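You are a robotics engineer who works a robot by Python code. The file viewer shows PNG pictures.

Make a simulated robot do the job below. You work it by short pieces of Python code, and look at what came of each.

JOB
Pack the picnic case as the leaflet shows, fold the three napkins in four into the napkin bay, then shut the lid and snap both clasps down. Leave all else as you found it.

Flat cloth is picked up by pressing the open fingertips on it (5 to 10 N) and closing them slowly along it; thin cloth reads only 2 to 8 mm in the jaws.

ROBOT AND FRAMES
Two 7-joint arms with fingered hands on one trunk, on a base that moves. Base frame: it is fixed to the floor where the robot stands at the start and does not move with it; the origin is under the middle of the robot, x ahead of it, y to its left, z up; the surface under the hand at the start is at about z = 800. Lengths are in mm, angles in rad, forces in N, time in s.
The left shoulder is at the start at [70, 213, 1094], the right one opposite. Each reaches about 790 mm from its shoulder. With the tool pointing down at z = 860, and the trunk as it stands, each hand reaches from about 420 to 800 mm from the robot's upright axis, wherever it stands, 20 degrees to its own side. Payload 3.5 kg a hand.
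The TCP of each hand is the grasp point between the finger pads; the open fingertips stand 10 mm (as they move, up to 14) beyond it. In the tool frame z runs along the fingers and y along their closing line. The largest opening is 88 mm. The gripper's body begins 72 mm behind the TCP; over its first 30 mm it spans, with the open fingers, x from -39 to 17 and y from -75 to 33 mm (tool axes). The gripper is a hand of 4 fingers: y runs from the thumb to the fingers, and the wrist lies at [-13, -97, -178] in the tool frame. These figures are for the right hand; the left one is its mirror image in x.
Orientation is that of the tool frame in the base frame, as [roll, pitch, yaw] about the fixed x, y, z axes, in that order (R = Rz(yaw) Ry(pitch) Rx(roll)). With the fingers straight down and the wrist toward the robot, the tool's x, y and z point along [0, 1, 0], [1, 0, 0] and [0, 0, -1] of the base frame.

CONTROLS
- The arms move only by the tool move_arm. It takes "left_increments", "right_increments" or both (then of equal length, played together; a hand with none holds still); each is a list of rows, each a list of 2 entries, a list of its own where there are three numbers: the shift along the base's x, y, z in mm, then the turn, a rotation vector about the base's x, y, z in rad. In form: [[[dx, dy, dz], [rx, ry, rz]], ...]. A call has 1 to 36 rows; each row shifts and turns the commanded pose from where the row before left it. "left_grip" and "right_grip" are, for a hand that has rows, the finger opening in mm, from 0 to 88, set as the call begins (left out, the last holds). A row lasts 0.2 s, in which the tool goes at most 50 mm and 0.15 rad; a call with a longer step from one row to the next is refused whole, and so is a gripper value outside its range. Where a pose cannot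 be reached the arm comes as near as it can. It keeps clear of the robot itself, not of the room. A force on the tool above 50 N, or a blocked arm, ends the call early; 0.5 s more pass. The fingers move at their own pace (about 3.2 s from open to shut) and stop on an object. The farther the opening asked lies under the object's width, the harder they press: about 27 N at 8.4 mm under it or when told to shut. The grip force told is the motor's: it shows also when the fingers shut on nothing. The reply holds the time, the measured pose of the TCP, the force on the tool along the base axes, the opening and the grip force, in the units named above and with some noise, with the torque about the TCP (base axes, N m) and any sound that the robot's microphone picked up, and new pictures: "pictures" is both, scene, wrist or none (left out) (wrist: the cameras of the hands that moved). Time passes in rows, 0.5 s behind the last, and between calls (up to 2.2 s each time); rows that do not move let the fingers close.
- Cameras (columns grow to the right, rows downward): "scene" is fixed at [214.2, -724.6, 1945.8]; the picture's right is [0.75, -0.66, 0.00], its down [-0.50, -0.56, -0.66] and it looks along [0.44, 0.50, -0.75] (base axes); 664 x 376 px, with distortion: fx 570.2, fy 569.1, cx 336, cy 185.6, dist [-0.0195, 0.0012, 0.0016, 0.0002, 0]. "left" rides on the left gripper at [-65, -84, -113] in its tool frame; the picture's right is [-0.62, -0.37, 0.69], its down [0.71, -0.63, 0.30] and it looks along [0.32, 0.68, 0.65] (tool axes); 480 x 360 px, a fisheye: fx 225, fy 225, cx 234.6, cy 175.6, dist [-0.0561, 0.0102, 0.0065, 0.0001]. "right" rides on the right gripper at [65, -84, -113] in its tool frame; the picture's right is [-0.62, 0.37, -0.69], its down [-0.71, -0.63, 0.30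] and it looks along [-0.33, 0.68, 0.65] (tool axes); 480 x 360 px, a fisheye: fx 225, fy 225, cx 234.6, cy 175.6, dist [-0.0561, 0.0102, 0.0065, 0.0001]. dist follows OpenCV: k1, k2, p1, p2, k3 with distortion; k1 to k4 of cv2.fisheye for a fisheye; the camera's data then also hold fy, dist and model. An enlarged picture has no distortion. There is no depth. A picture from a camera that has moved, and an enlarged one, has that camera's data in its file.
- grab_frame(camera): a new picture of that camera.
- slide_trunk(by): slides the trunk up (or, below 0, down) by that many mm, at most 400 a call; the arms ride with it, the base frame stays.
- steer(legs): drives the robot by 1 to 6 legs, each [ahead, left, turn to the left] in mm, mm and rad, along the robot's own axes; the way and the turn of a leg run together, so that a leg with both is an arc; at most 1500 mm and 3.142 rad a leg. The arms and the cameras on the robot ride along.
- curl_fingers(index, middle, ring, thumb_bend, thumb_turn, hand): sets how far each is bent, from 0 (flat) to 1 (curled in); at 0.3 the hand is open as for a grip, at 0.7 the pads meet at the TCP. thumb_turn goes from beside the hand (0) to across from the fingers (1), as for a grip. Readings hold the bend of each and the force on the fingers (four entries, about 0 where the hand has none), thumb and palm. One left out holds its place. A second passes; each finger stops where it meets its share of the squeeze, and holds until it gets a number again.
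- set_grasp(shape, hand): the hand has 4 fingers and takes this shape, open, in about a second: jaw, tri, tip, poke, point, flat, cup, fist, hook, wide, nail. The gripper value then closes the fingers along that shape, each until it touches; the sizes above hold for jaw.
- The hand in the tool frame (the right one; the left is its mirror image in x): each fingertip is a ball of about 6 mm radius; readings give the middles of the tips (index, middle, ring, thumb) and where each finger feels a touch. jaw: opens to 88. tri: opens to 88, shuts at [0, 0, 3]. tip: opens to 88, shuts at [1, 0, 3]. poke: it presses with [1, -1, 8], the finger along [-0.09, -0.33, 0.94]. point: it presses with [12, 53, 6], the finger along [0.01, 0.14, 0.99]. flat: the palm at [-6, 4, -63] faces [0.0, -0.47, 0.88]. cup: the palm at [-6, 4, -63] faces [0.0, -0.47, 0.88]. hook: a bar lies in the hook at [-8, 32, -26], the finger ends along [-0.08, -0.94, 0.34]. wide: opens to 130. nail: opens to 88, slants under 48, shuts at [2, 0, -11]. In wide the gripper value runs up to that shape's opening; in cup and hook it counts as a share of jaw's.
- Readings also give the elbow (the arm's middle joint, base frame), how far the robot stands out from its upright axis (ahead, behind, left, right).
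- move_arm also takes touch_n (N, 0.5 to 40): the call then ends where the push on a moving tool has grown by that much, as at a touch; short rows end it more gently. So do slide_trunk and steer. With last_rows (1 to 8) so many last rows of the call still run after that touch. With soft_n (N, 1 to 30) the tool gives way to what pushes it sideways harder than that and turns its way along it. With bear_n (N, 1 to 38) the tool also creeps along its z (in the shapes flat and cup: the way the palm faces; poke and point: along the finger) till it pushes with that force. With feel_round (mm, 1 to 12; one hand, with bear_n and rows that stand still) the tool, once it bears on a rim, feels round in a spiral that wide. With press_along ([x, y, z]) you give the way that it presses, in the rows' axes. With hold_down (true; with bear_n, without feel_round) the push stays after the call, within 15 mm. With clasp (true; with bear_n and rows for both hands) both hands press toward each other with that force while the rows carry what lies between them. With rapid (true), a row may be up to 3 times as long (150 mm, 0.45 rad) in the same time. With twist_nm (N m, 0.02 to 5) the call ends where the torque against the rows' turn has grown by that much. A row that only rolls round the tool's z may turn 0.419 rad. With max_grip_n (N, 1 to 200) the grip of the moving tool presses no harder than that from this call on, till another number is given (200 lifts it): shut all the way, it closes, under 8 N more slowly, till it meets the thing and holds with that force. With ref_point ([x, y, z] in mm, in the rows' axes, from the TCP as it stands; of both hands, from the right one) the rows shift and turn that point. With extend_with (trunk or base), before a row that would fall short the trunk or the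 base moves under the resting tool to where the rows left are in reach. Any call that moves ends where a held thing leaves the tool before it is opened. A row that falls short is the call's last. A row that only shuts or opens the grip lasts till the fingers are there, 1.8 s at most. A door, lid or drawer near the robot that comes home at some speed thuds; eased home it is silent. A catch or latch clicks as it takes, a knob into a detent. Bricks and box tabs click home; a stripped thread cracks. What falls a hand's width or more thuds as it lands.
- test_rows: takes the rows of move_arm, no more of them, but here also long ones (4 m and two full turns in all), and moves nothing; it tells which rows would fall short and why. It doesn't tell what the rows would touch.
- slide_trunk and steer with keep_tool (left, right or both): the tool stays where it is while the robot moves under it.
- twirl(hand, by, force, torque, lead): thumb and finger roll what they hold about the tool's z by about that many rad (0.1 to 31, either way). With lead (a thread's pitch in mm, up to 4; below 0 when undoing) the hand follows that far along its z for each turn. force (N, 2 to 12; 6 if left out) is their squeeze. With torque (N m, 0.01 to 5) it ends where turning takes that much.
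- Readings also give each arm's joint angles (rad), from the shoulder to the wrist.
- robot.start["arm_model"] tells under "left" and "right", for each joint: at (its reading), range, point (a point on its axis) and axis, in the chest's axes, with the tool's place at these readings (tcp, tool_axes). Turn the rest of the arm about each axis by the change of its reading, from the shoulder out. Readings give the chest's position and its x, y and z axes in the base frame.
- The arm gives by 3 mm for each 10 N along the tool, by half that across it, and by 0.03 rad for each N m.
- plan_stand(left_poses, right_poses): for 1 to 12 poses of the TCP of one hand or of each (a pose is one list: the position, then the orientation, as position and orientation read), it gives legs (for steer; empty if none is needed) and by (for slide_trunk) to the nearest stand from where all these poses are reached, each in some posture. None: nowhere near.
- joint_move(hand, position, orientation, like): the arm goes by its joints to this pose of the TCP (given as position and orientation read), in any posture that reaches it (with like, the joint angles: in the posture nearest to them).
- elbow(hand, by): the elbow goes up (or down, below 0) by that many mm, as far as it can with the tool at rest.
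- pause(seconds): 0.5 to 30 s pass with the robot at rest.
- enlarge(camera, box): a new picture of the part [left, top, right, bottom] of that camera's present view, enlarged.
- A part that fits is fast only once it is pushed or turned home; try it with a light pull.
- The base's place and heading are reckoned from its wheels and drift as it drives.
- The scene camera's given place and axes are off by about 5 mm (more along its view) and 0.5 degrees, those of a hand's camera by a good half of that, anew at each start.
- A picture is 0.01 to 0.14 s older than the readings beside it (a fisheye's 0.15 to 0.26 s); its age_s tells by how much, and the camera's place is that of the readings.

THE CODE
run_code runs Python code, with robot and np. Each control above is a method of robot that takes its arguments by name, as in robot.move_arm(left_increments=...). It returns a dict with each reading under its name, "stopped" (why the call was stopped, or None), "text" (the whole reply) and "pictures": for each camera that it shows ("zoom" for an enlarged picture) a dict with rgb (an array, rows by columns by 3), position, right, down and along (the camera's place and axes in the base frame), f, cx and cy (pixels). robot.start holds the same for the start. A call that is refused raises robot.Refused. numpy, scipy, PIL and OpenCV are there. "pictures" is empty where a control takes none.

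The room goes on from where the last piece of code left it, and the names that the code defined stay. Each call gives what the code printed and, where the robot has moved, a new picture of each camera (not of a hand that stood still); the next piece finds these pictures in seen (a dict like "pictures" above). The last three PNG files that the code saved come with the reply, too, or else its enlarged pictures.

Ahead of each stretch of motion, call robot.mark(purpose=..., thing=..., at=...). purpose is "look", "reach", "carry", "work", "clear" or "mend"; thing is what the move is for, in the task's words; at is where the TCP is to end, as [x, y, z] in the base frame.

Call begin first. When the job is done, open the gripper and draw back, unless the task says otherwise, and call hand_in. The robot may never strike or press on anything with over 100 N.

Request:
begin()

```text
The code runs in /workdir/runs/start0.
t: 0.0
left_position: [455.1, 162.3, 993.2]
left_orientation: [-3.133, -0.004, 1.569]
left_wrist_force: [0.0, 0.0, 0.0]
left_wrist_torque: [0.0, 0.0, 0.0]
left_width: 87.6
left_gripper_force: 0.1
left_shape: jaw
left_bend: [0.3, 0.3, 0.3, 0.3, 0.97]
left_finger forces: [0.0, 0.1, 0.0, 0.0, 0.1, 0.1]
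left_fingertips: [[-4.7, 48.7, 1.8], [9.4, 50.1, 3.6], [22.8, 50.2, 0.5], [0.6, -49.7, 1.2]]
left_joint angles: [2.649, 0.571, 0.815, 2.251, 0.956, 0.007, -0.038]
left_elbow: [209.9, 354.9, 1314.1]
right_position: [500.1, -262.3, 976.0]
right_orientation: [3.134, -0.002, 1.565]
right_wrist_force: [0.0, 0.0, 0.0]
right_wrist_torque: [0.0, 0.0, 0.0]
right_width: 87.6
right_gripper_force: 0.1
right_shape: jaw
right_bend: [0.3, 0.3, 0.3, 0.3, 0.97]
right_finger forces: [0.0, 0.1, 0.0, 0.1, 0.1, 0.0]
right_fingertips: [[4.8, 48.3, 2.4], [-9.1, 50.5, 2.9], [-22.9, 50.2, 0.2], [0.4, -50.6, 1.1]]
right_joint angles: [2.655, 0.799, 0.576, 2.084, 0.845, 0.044, -0.45]
right_elbow: [193.0, -414.1, 1275.0]
trunk travel left (down, up): [-657.0, 183.0]
robot x, y, heading: [-3.3, 0.5, 0.006]
stands out: [560.0, 260.0, 430.0, 490.0]
chest position: [2.8, -0.7, 1094.2]
chest axes: [[1.0, 0.0, -0.0026], [0.0, 1.0, 0.0004], [0.0026, -0.0004, 1.0]]
at 0 s; pictures: scene, right, left
```

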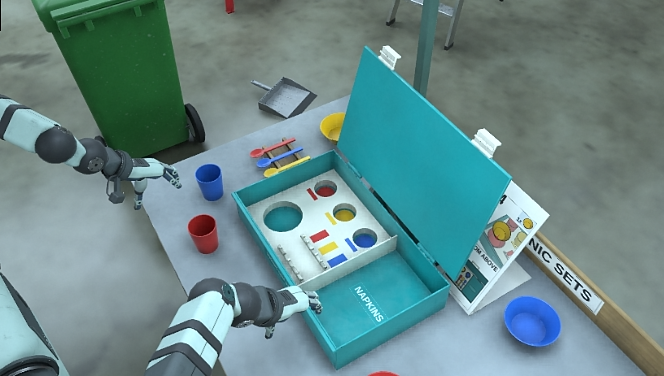

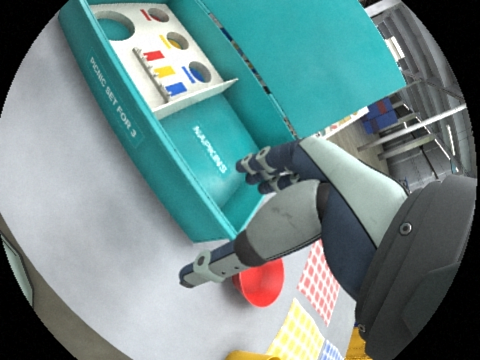

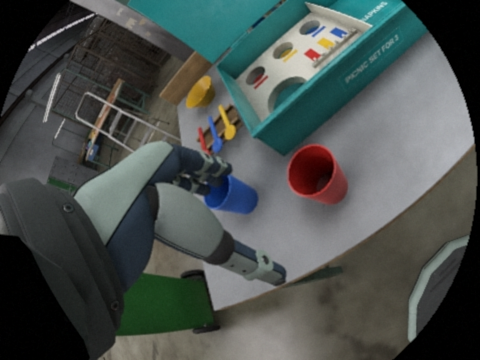

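```python
from PIL import Image
import os
print(os.getcwd())
print(robot.start.keys())
print(robot.start['arm_model'])
r=robot.enlarge(camera='scene', box=[440,160,600,330])
z=r['pictures']['zoom']; print(z['rgb'].shape, {k:v for k,v in z.items() if k!='rgb'})
Image.fromarray(z['rgb']).save('z1.png')
r=robot.enlarge(camera='scene', box=[220,130,460,376])
z=r['pictures']['zoom']; Image.fromarray(z['rgb']).save('z2.png')
r=robot.enlarge(camera='scene', box=[170,90,370,270])
z=r['pictures']['zoom']; Image.fromarray(z['rgb']).save('z3.png')
for c in ['scene','left','right']:
    print(c,{k:v for k,v in robot.start['pictures'][c].items() if k!='rgb'})
```

```text
/workdir/runs/start0
dict_keys(['stopped', 'text', 't', 'left_position', 'left_orientation', 'left_wrist_force', 'left_wrist_torque', 'left_width', 'left_gripper_force', 'left_shape', 'left_bend', 'left_finger forces', 'left_fingertips', 'left_joint angles', 'left_elbow', 'right_position', 'right_orientation', 'right_wrist_force', 'right_wrist_torque', 'right_width', 'right_gripper_force', 'right_shape', 'right_bend', 'right_finger forces', 'right_fingertips', 'right_joint angles', 'right_elbow', 'trunk travel left (down, up)', 'robot x, y, heading', 'stands out', 'chest position', 'chest axes', 'pictures', 'arm_model'])
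{'left': {'at': [2.64976, 0.5716, 0.81472, 2.25182, 0.95609, 0.00716, -0.03875], 'range': [[-1.15192, 2.96706], [-0.40143, 2.56563], [-2.56563, 2.56563], [0.03491, 2.51327], [-1.46608, 1.46608], [-2.00713, 2.00713], [-3.00197, 3.00197]], 'point': [[67.1, 145.9, 0.3], [67.1, 213.3, 0.2], [102.1, 261.3, 66.0], [206.6, 355.4, 220.0], [310.8, 175.5, 137.9], [353.7, 175.6, 79.7], [386.6, 175.6, 35.6]], 'axis': [[0.0, -1.0, 0.0004], [-0.8827, 0.0002, 0.4699], [-0.3952, -0.5413, -0.7422], [0.4678, 0.5767, -0.6697], [0.8048, 0.0352, 0.5925], [0.0286, -0.9994, 0.0206], [-0.5987, -0.0006, 0.801]], 'slides': [False, False, False, False, False, False, False], 'tcp': [449.9, 163.2, -98.5], 'tool_axes': [[0.0024, 1.0, 0.0026], [1.0, -0.0024, -0.0039], [-0.0039, 0.0026, -1.0]]}, 'right': {'at': [2.65499, 0.80023, 0.57544, 2.08357, 0.84509, 0.04311, -0.44995], 'range': [[-1.15192, 2.96706], [-0.40143, 2.56563], [-2.56563, 2.56563], [0.03491, 2.51327], [-1.46608, 1.46608], [-2.00713, 2.00713], [-3.00197, 3.00197]], 'point': [[67.1, -144.9, 0.4], [67.1, -212.4, 0.4], [95.8, -275.9, 55.0], [189.5, -413.1, 181.2], [354.0, -274.6, 120.3], [396.0, -273.5, 61.4], [429.6, -273.7, 17.9]], 'axis': [[0.0, -1.0, 0.0004], [0.8851, -0.0002, -0.4653], [0.3241, -0.7172, 0.6169], [-0.2017, 0.5847, 0.7858], [-0.7359, 0.439, -0.5155], [-0.3496, -0.8984, -0.2659], [0.6111, -0.0035, -0.7916]], 'slides': [False, False, False, False, False, False, False], 'tcp': [495.0, -261.5, -115.2], 'tool_axes': [[0.0059, 1.0, 0.0001], [0.9999, -0.0059, 0.0116], [0.0116, 0.0001, -0.9999]]}}
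(377, 664, 3) {'position': array([ 214.2, -724.6, 1945.8]), 'right': array([ 0.7489, -0.6627,  0.    ]), 'down': array([-0.496 , -0.5606, -0.6632]), 'along': array([ 0.4394,  0.4967, -0.7485]), 'f': 1256.3, 'cx': -74.8, 'cy': 57.0, 'age_s': 0.128}
scene {'position': array([ 214.2, -724.6, 1945.8]), 'right': array([ 0.7489, -0.6627,  0.    ]), 'down': array([-0.496 , -0.5606, -0.6632]), 'along': array([ 0.4394,  0.4967, -0.7485]), 'f': 570.2, 'cx': 336.0, 'cy': 185.6, 'fy': 569.1, 'dist': array([-0.0195,  0.0012,  0.0016,  0.0002,  0.    ]), 'model': 'radial', 'age_s': 0.128}
left {'position': array([ 371.7,   96.8, 1108.1]), 'right': array([-0.3768, -0.6162, -0.6916]), 'down': array([-0.6319,  0.717 , -0.2945]), 'along': array([ 0.6773,  0.3261, -0.6595]), 'f': 225.0, 'cx': 234.6, 'cy': 175.6, 'fy': 225.0, 'dist': array([-0.0561,  0.0102,  0.0065,  0.0001]), 'model': 'fisheye', 'age_s': 0.169}
right {'position': array([ 415.2, -195.8, 1089.4]), 'right': array([ 0.3614, -0.6233,  0.6935]), 'down': array([-0.6322, -0.7105, -0.309 ]), 'along': array([ 0.6854, -0.3268, -0.6508]), 'f': 225.0, 'cx': 234.6, 'cy': 175.6, 'fy': 225.0, 'dist': array([-0.0561,  0.0102,  0.0065,  0.0001]), 'model': 'fisheye', 'age_s': 0.177}
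at 0 s; pictures: z1.png, z2.png, z3.png
```

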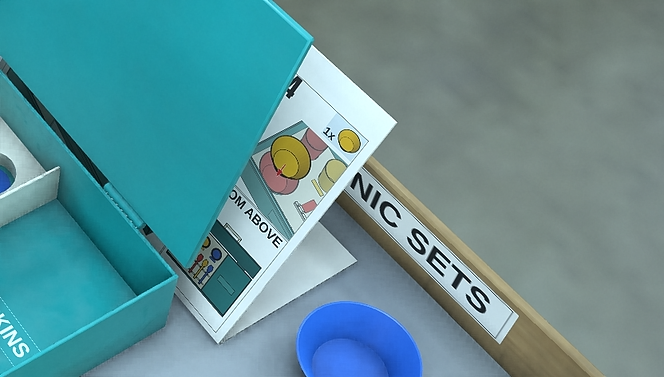

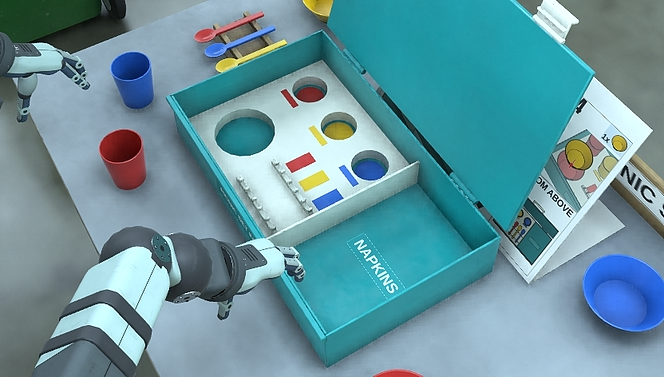

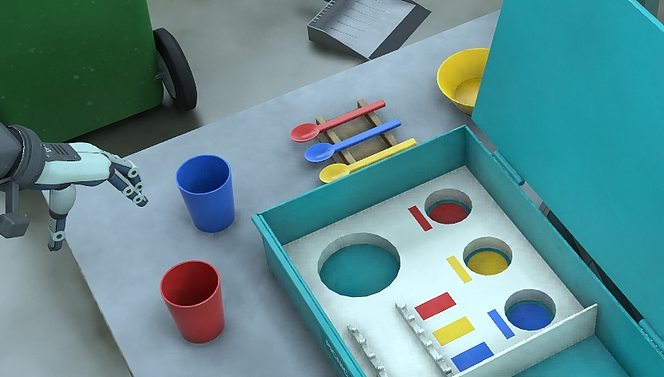

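```python
def zoom(cam, box, name):
    r=robot.enlarge(camera=cam, box=box)
    z=r['pictures']['zoom']; Image.fromarray(z['rgb']).save(name); return z
z=zoom('scene',[445,175,555,320],'z1.png'); print(z['rgb'].shape)
z=zoom('right',[200,200,400,360],'z2.png'); print(z['rgb'].shape)
z=zoom('right',[290,60,420,170],'z3.png')
```

```text
(377, 664, 3)
(480, 480, 3)
at 0 s; pictures: z1.png, z2.png, z3.png
```

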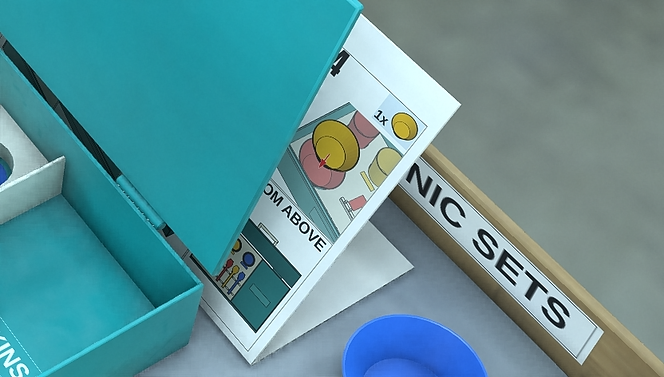

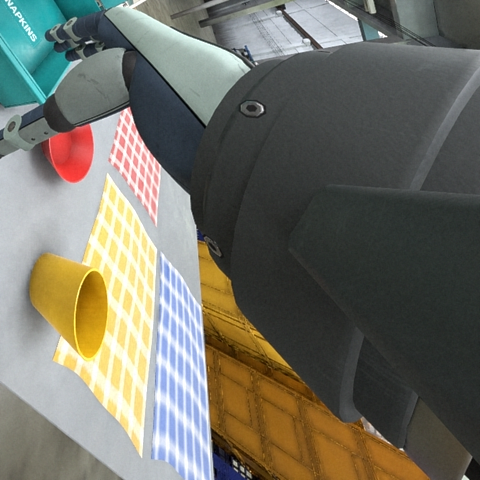

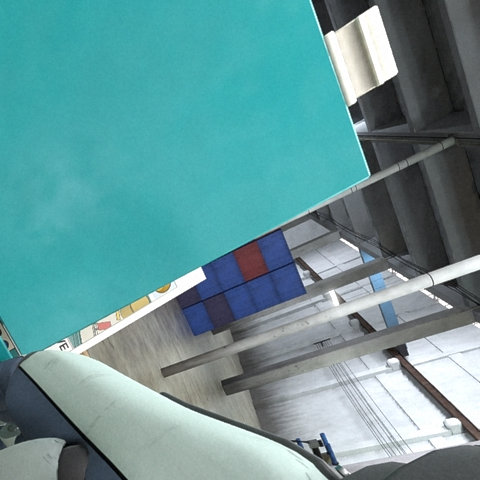

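```python
import cv2
from scipy.spatial.transform import Rotation as Rot
np.set_printoptions(precision=1, suppress=True, linewidth=160)
def ray(p,u,v):
    f=p['f']; fy=p.get('fy',f)
    K=np.array([[f,0,p['cx']],[0,fy,p['cy']],[0,0,1.]])
    pt=np.array([[[u,v]]],float)
    m=p.get('model')
    if m=='fisheye':
        x=(u-p['cx'])/f; y=(v-p['cy'])/fy; td=np.hypot(x,y); k=p['dist']; th=td
        for _ in range(20):
            g=th*(1+k[0]*th**2+k[1]*th**4+k[2]*th**6+k[3]*th**8)-td
            dg=1+3*k[0]*th**2+5*k[1]*th**4+7*k[2]*th**6+9*k[3]*th**8
            th-=g/dg
        s=np.sin(th)/td if td>1e-9 else 1
        d=np.array([x*s,y*s,np.cos(th)])
    elif m=='radial':
        x,y=cv2.undistortPoints(pt,K,np.array(p['dist']))[0,0]; d=np.array([x,y,1])
    else:
        d=np.array([(u-p['cx'])/f,(v-p['cy'])/fy,1])
    w=d[0]*np.array(p['right'])+d[1]*np.array(p['down'])+d[2]*np.array(p['along'])
    return np.array(p['position'],float), w/np.linalg.norm(w)
def onz(p,u,v,z):
    o,d=ray(p,u,v); return o+d*(z-o[2])/d[2]
def proj(p,P):
    P=np.atleast_2d(np.array(P,float))-np.array(p['position'])
    c=np.stack([P@p['right'],P@p['down'],P@p['along']],1)
    f=p['f']; fy=p.get('fy',f); m=p.get('model')
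    if m=='fisheye':
        r=np.hypot(c[:,0],c[:,1]); th=np.arctan2(r,c[:,2]); k=p['dist']
        td=th*(1+k[0]*th**2+k[1]*th**4+k[2]*th**6+k[3]*th**8)
        x=c[:,0]/np.maximum(r,1e-9)*td; y=c[:,1]/np.maximum(r,1e-9)*td
    else:
        x=c[:,0]/c[:,2]; y=c[:,1]/c[:,2]
        if m=='radial':
            k1,k2,p1,p2,k3=p['dist']; r2=x*x+y*y; s=1+k1*r2+k2*r2**2+k3*r2**3
            x,y=x*s+2*p1*x*y+p2*(r2+2*x*x), y*s+p1*(r2+2*y*y)+2*p2*x*y
    return np.stack([x*f+p['cx'],y*fy+p['cy']],1)
def tri(*obs):
    A=np.zeros((3,3)); b=np.zeros(3); rs=[]
    for p,u,v in obs:
        o,d=ray(p,u,v); M=np.eye(3)-np.outer(d,d); A+=M; b+=M@o; rs.append((o,M))
    X=np.linalg.solve(A,b); return X,[round(float(np.linalg.norm(M@(X-o))),1) for o,M in rs]
def ortho(p,x0,x1,y0,y1,z,s=1.5,grid=50,name=None):
    # top view: up = +x, left = +y
    xs=np.arange(x1,x0,-1/s); ys=np.arange(y1,y0,-1/s)
    Y,X=np.meshgrid(ys,xs)
    P=np.stack([X.ravel(),Y.ravel(),np.full(X.size,z)],1)
    uv=proj(p,P); back=((P-p['position'])@p['along'])<=0 if p.get('model')!='fisheye' else np.zeros(len(P),bool)
    uv[back]=-1e4
    im=cv2.remap(p['rgb'],uv[:,0].reshape(X.shape).astype('f4'),uv[:,1].reshape(X.shape).astype('f4'),cv2.INTER_CUBIC)
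    im=np.ascontiguousarray(im)
    if grid:
        ov=im.copy()
        for x in range(int(np.ceil(x0/grid))*grid,int(x1)+1,grid):
            r=int(round((x1-x)*s)); cv2.line(ov,(0,r),(im.shape[1],r),(255,0,255),1)
        for y in range(int(np.ceil(y0/grid))*grid,int(y1)+1,grid):
            c=int(round((y1-y)*s)); cv2.line(ov,(c,0),(c,im.shape[0]),(255,0,255),1)
        im=cv2.addWeighted(ov,0.35,im,0.65,0)
        for x in range(int(np.ceil(x0/grid))*grid,int(x1)+1,grid):
            r=int(round((x1-x)*s)); cv2.putText(im,str(x),(2,r-2),0,0.4,(255,255,0),1)
        for y in range(int(np.ceil(y0/grid))*grid,int(y1)+1,grid):
            c=int(round((y1-y)*s)); cv2.putText(im,str(y),(c+1,12),0,0.4,(255,255,0),1)
    if name: Image.fromarray(im).save(name)
    return im
S0=robot.start['pictures']['scene']; L0=robot.start['pictures']['left']; R0=robot.start['pictures']['right']
ortho(S0,300,1200,-700,600,800,0.9,100,'o1.png')
ortho(R0,200,1200,-1200,300,800,0.8,100,'o2.png')
ortho(L0,300,1200,-400,700,800,0.9,100,'o3.png');
```

```text
at 0 s; pictures: o1.png, o2.png, o3.png
```

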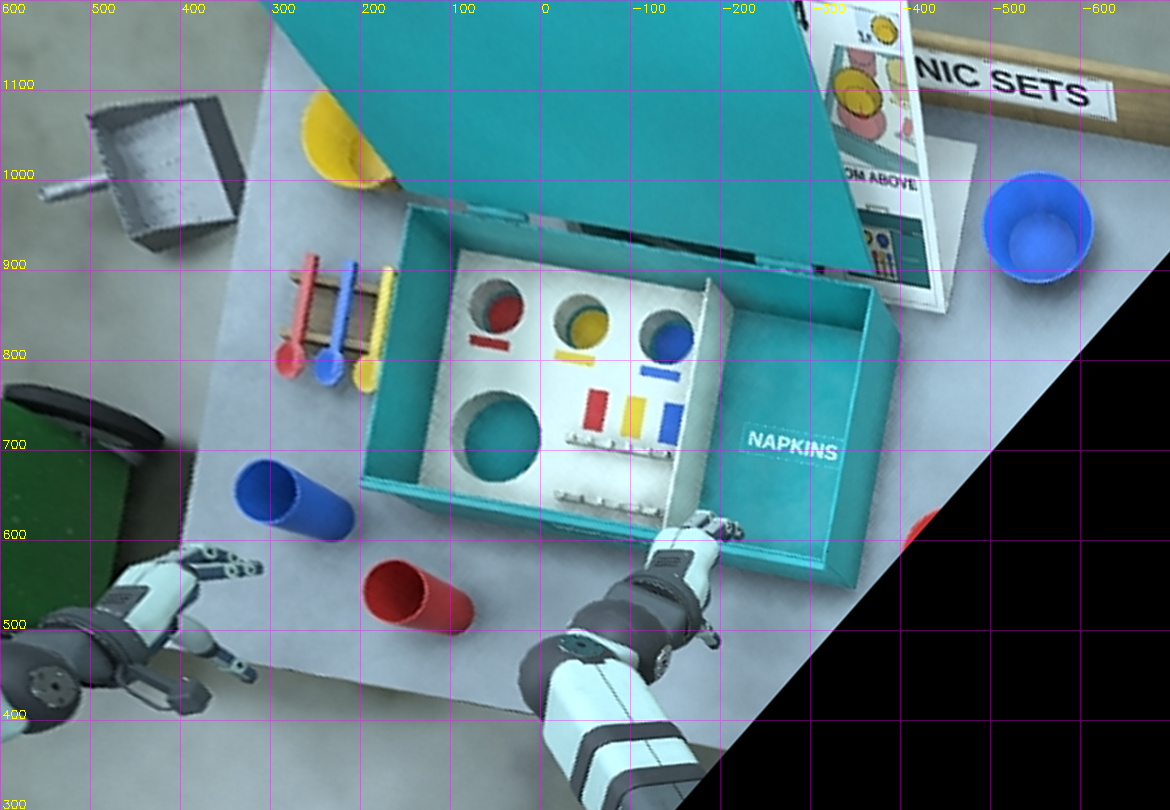

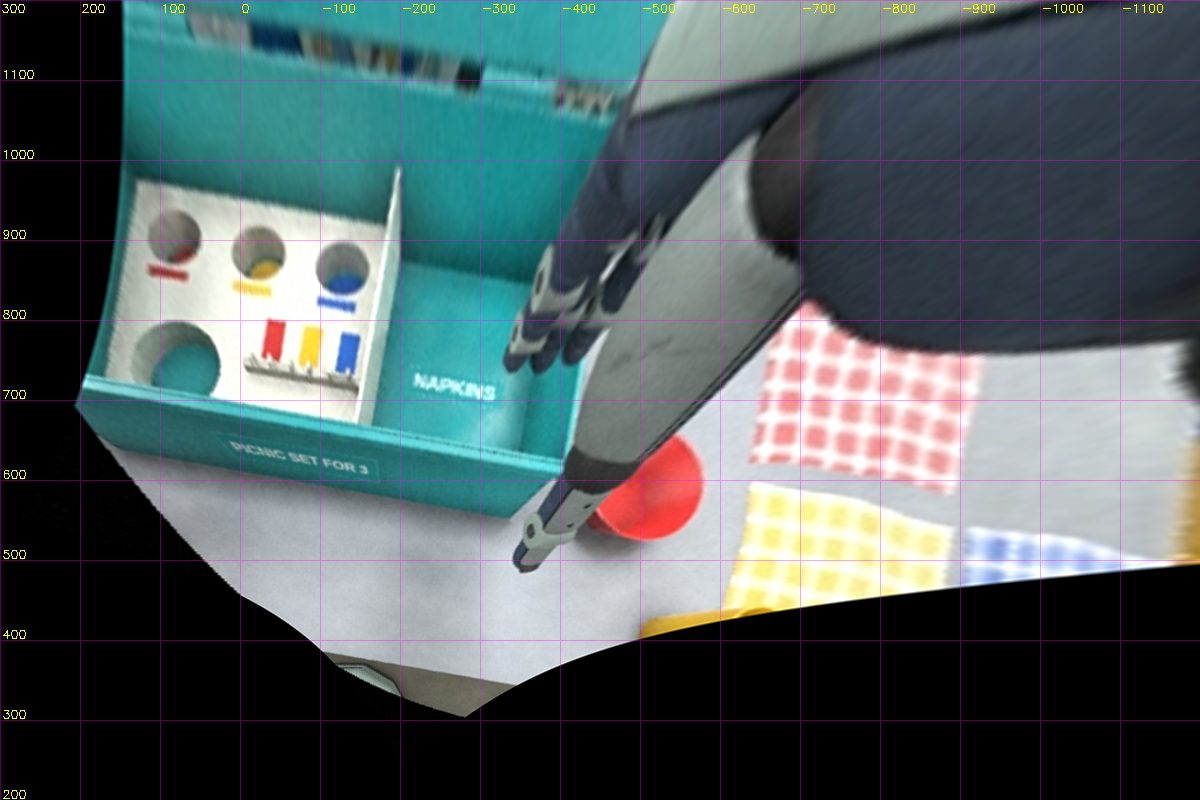

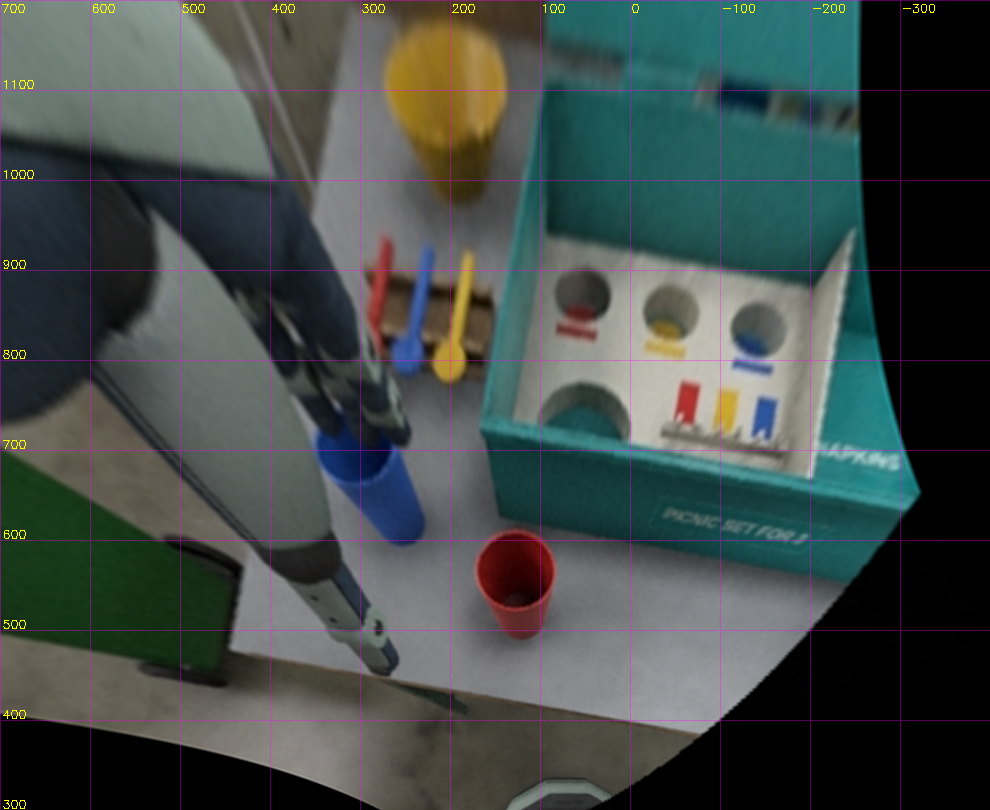

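```python
def zoom(cam, box, name=None, up=1, grid=0):
    r=robot.enlarge(camera=cam, box=[int(b) for b in box])
    z=r['pictures']['zoom']
    if name: show(z,name,up,grid)
    return z
def show(z,name,up=1,grid=0,pts=None,crop=None):
    im=np.ascontiguousarray(z['rgb']).copy()
    if up!=1: im=cv2.resize(im,None,fx=up,fy=up,interpolation=cv2.INTER_CUBIC)
    if grid:
        h,w=z['rgb'].shape[:2]
        for u in range(0,w,grid):
            for v in range(0,h,grid):
                cv2.drawMarker(im,(int((u+.5)*up-.5),int((v+.5)*up-.5)),(255,0,255),cv2.MARKER_CROSS,5,1)
            cv2.putText(im,str(u),(int(u*up)+2,10),0,0.35,(255,0,255),1)
        for v in range(0,h,grid): cv2.putText(im,str(v),(2,int(v*up)-2),0,0.35,(255,0,255),1)
    if pts is not None:
        for q in proj(z,pts):
            if np.all(np.abs(q)<5000): cv2.circle(im,(int(round((q[0]+.5)*up-.5)),int(round((q[1]+.5)*up-.5))),1,(255,0,255),-1)
    if crop: im=im[int(crop[1]*up):int(crop[3]*up),int(crop[0]*up):int(crop[2]*up)]
    Image.fromarray(im).save(name)
Zs1=zoom('scene',[225,145,405,295],'z1.png',2)
Zr1=zoom('right',[50,0,260,210],'z2.png',2)
Zl1=zoom('left',[200,0,400,200],'z3.png',2)
for z in (Zs1,Zr1,Zl1): print({k:v for k,v in z.items() if k!='rgb'})
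```

```text
{'position': array([ 214.2, -724.6, 1945.8]), 'right': array([ 0.7, -0.7,  0. ]), 'down': array([-0.5, -0.6, -0.7]), 'along': array([ 0.4,  0.5, -0.7]), 'f': 1427.8, 'cx': 384.6, 'cy': 102.0, 'age_s': 0.128}
{'position': array([ 415.2, -195.8, 1089.4]), 'right': array([ 0.4, -0.6,  0.7]), 'down': array([-0.6, -0.7, -0.3]), 'along': array([ 0.7, -0.3, -0.7]), 'f': 203.5, 'cx': 436.2, 'cy': 436.2, 'age_s': 0.177}
{'position': array([ 371.7,   96.8, 1108.1]), 'right': array([-0.4, -0.6, -0.7]), 'down': array([-0.6,  0.7, -0.3]), 'along': array([ 0.7,  0.3, -0.7]), 'f': 293.3, 'cx': 63.5, 'cy': 438.8, 'age_s': 0.169}
at 0 s; pictures: z1.png, z2.png, z3.png
```

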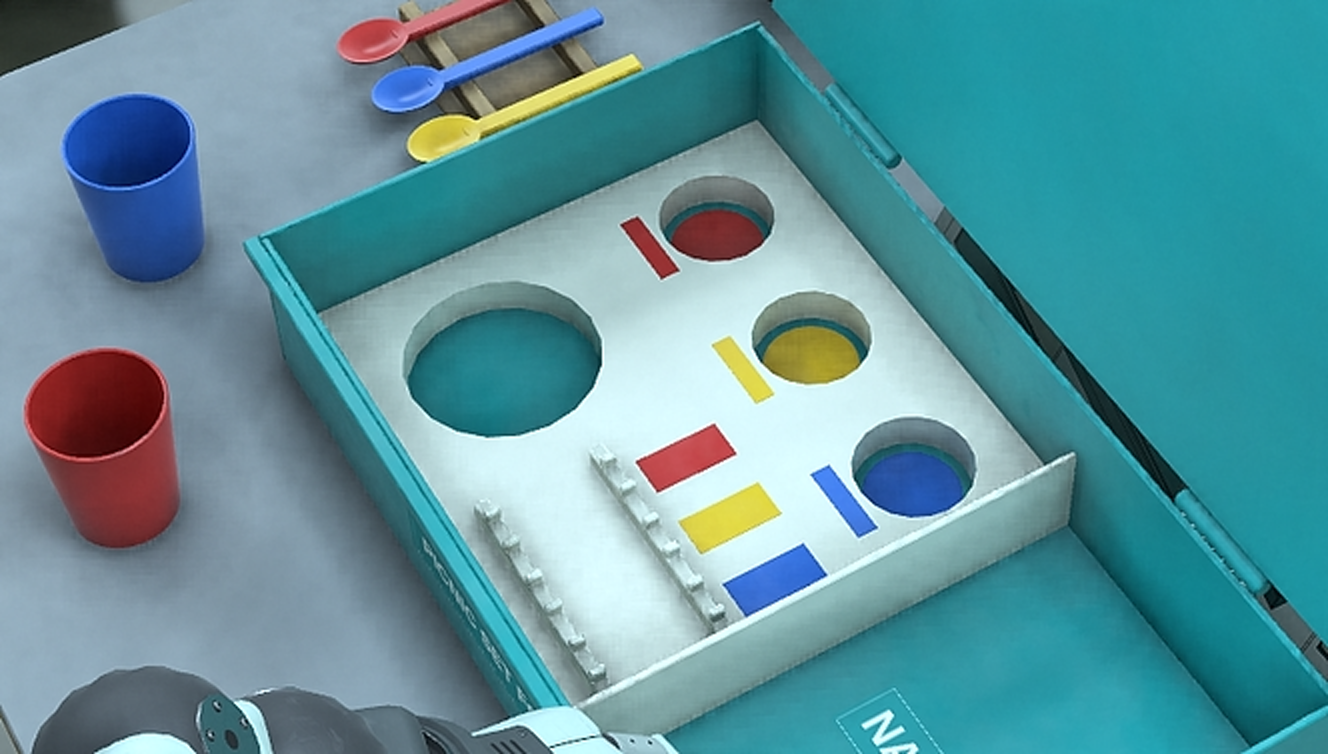

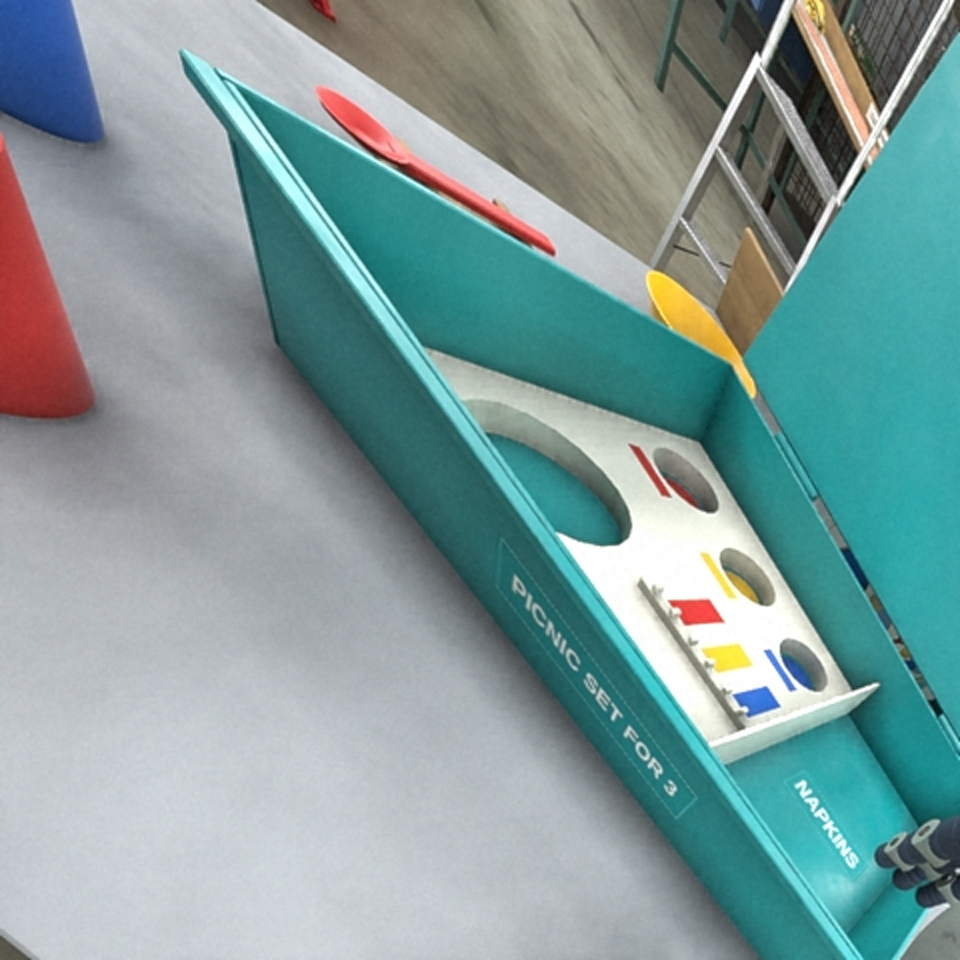

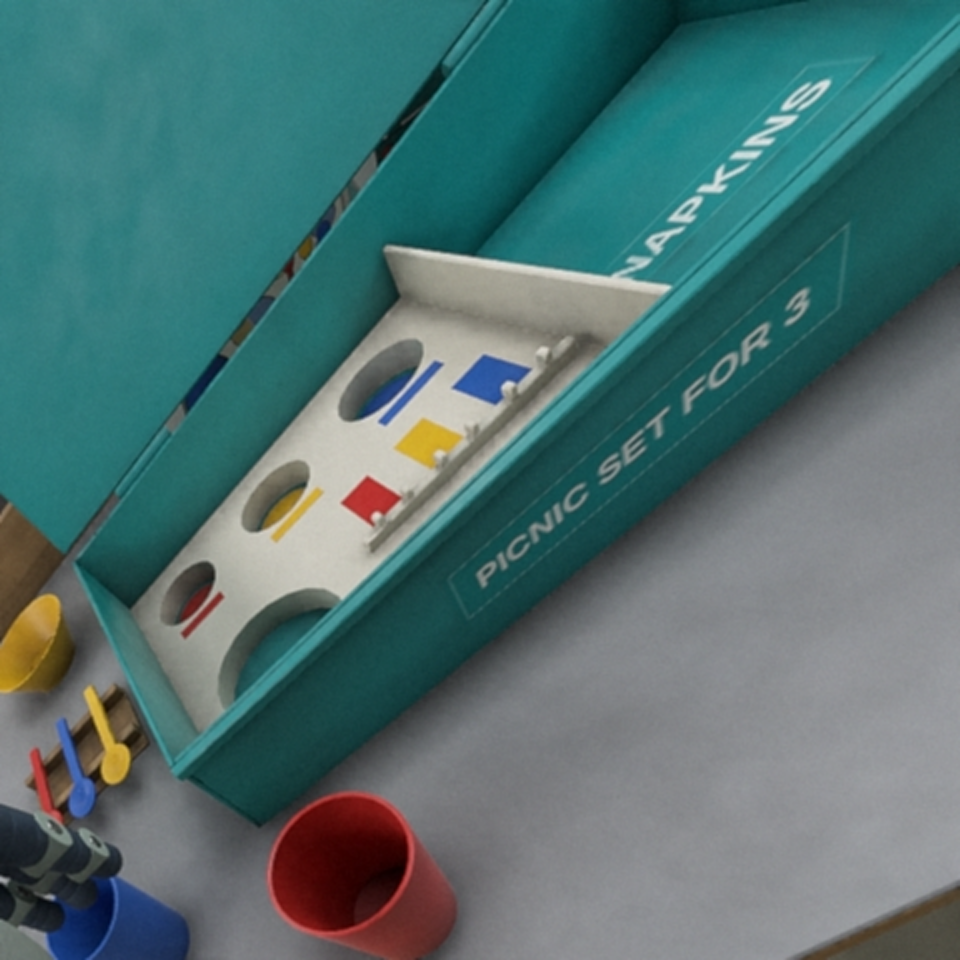

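```python
def h(u,v,up=2): return ((u+.5)/up-.5,(v+.5)/up-.5)
F={'insBL':[(757,120),(700,442),(130,607)],'topBL':[(757,27),(730,368),(78,565)],'divB':[(1073,453),(877,683),(385,247)],
'lipL':[(245,243),(181,50),(170,770)],'botFL':[(283,357),(276,343),(260,826)],'redS':[(716,424),(712,599),(366,476)],'yelS':[(760,483),(741,645),(422,418)],'bluS':[(805,544),(768,687),(487,354)]}
for k,(a,b,c) in F.items():
    print(k,tri((Zs1,*h(*a)),(Zr1,*h(*b)),(Zl1,*h(*c))),tri((Zr1,*h(*b)),(Zl1,*h(*c))))
Zs2=zoom('scene',[270,220,345,285],'z1.png',2)
Zs3=zoom('scene',[330,35,560,325],'z2.png',2)
Zs4=zoom('scene',[245,125,320,185],'z3.png',2)
print(Zs2['f'],Zs3['f'],Zs4['f'])
```

```text
insBL (array([916.1,  88.3, 818.3]), [11.7, 13.3, 6.9]) (array([911.4,  92.1, 824.3]), [8.6, 8.6])
topBL (array([918.2,  90.6, 884.3]), [10.4, 13.8, 8.4]) (array([912.8,  93.7, 889.4]), [10.0, 10.0])
divB (array([ 868.7, -201.4,  845.9]), [8.0, 12.7, 6.6]) (array([ 862.6, -196.1,  852.1]), [9.0, 9.0])
lipL (array([626.4, 140.6, 892.3]), [12.1, 9.0, 5.8]) (array([625.1, 145.8, 896.6]), [4.0, 4.0])
botFL (array([635.5, 142.6, 792.6]), [11.7, 10.7, 5.3]) (array([631.9, 145.6, 799.9]), [5.6, 5.6])
redS (array([754.3, -64. , 825.8]), [7.6, 13.7, 10.6]) (array([738.4, -60.2, 837.6]), [9.9, 9.9])
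yelS (array([ 747.8, -104.9,  824.2]), [6.9, 13.1, 10.4]) (array([ 732. , -100.1,  836.1]), [9.5, 9.5])
bluS (array([ 740. , -145.9,  823.3]), [6.8, 13.6, 11.7]) (array([ 722.3, -139.2,  836.7]), [10.1, 10.1])
3301.2 736.2 3564.8
at 0 s; pictures: z1.png, z2.png, z3.png
```

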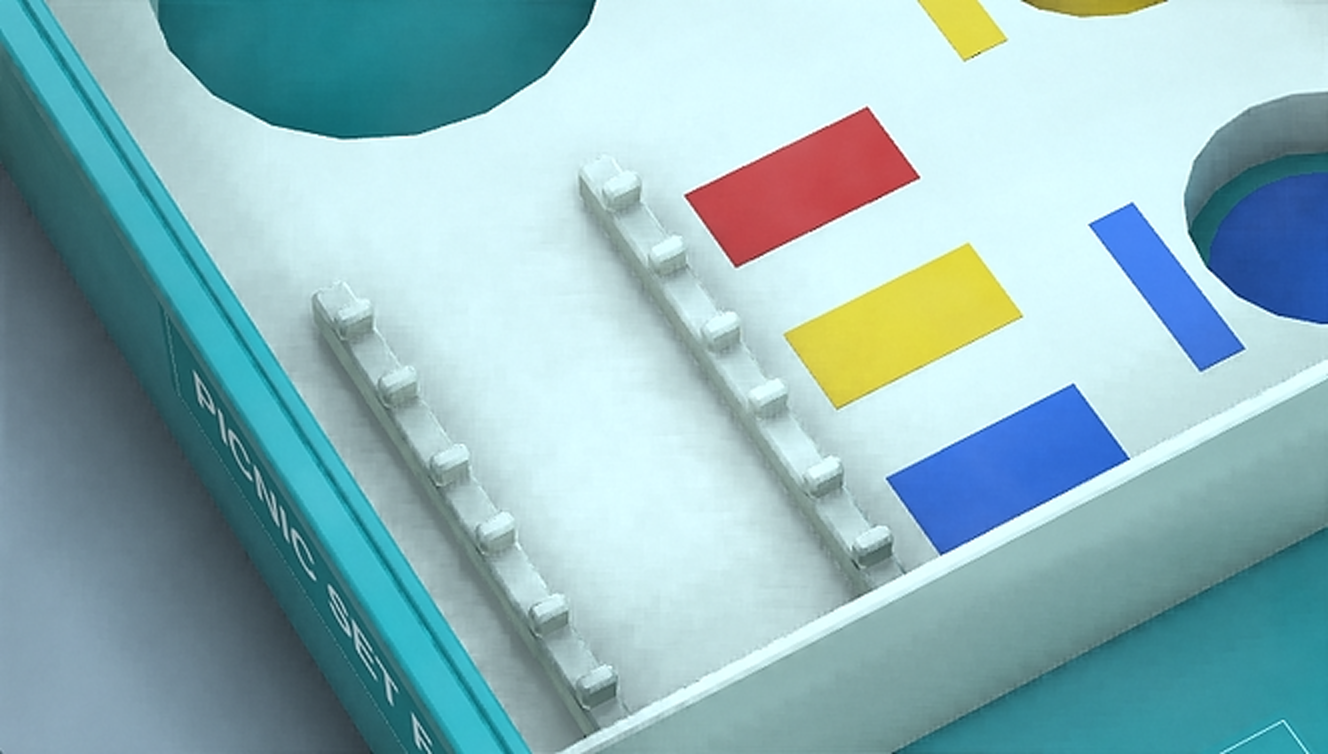

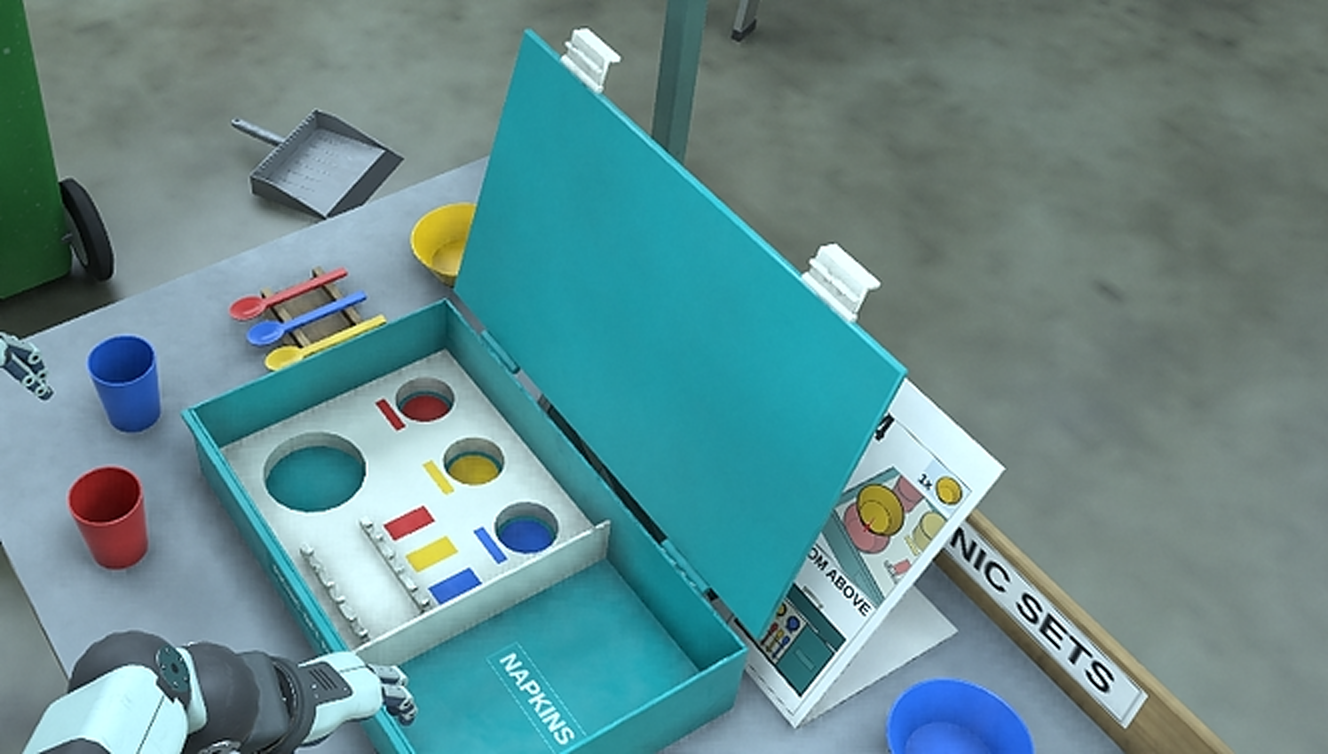

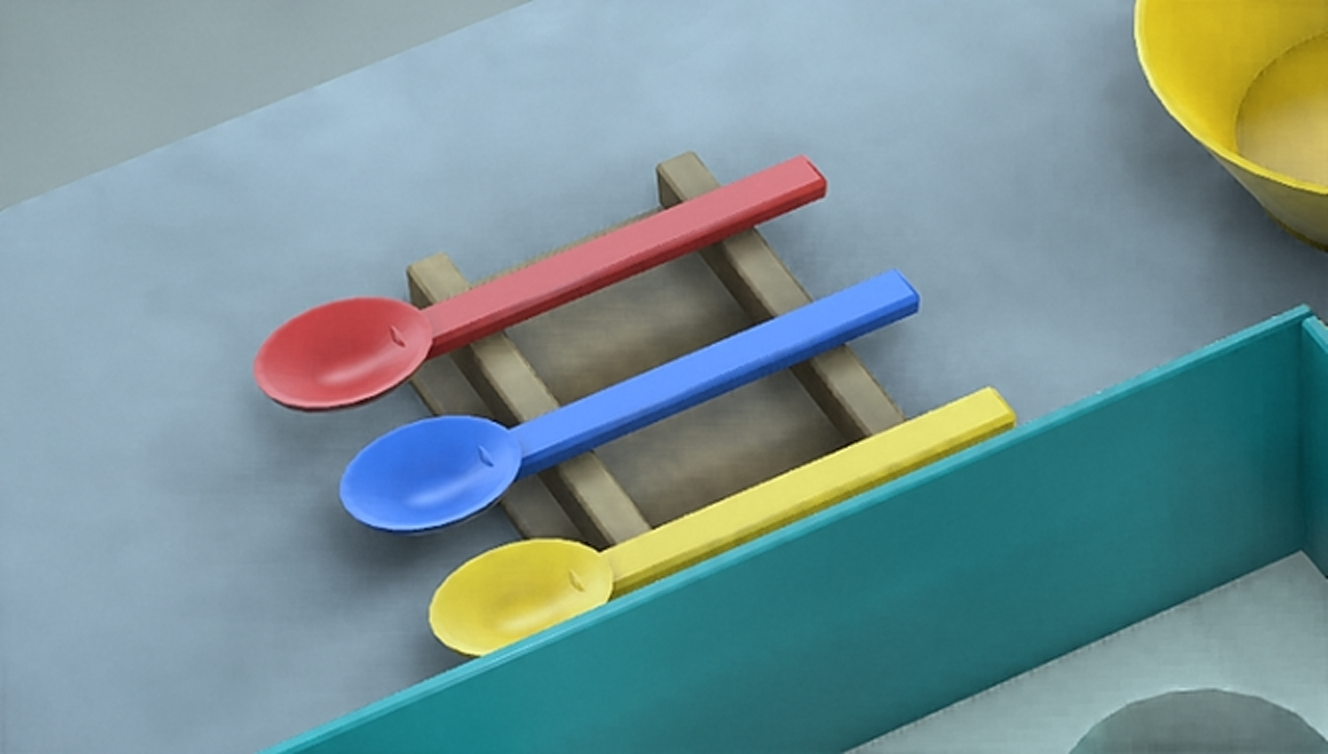

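```python
Zs5=zoom('scene',[290,240,480,376],'z1.png',2)
Zs6=zoom('scene',[455,115,520,170],'z2.png',2)
Zs7=zoom('scene',[222,178,290,235],'z3.png',2)
print(Zs5['f'],Zs6['f'],Zs7['f'])
```

```text
1572.8 3879.8 3758.0
at 0 s; pictures: z1.png, z2.png, z3.png
```

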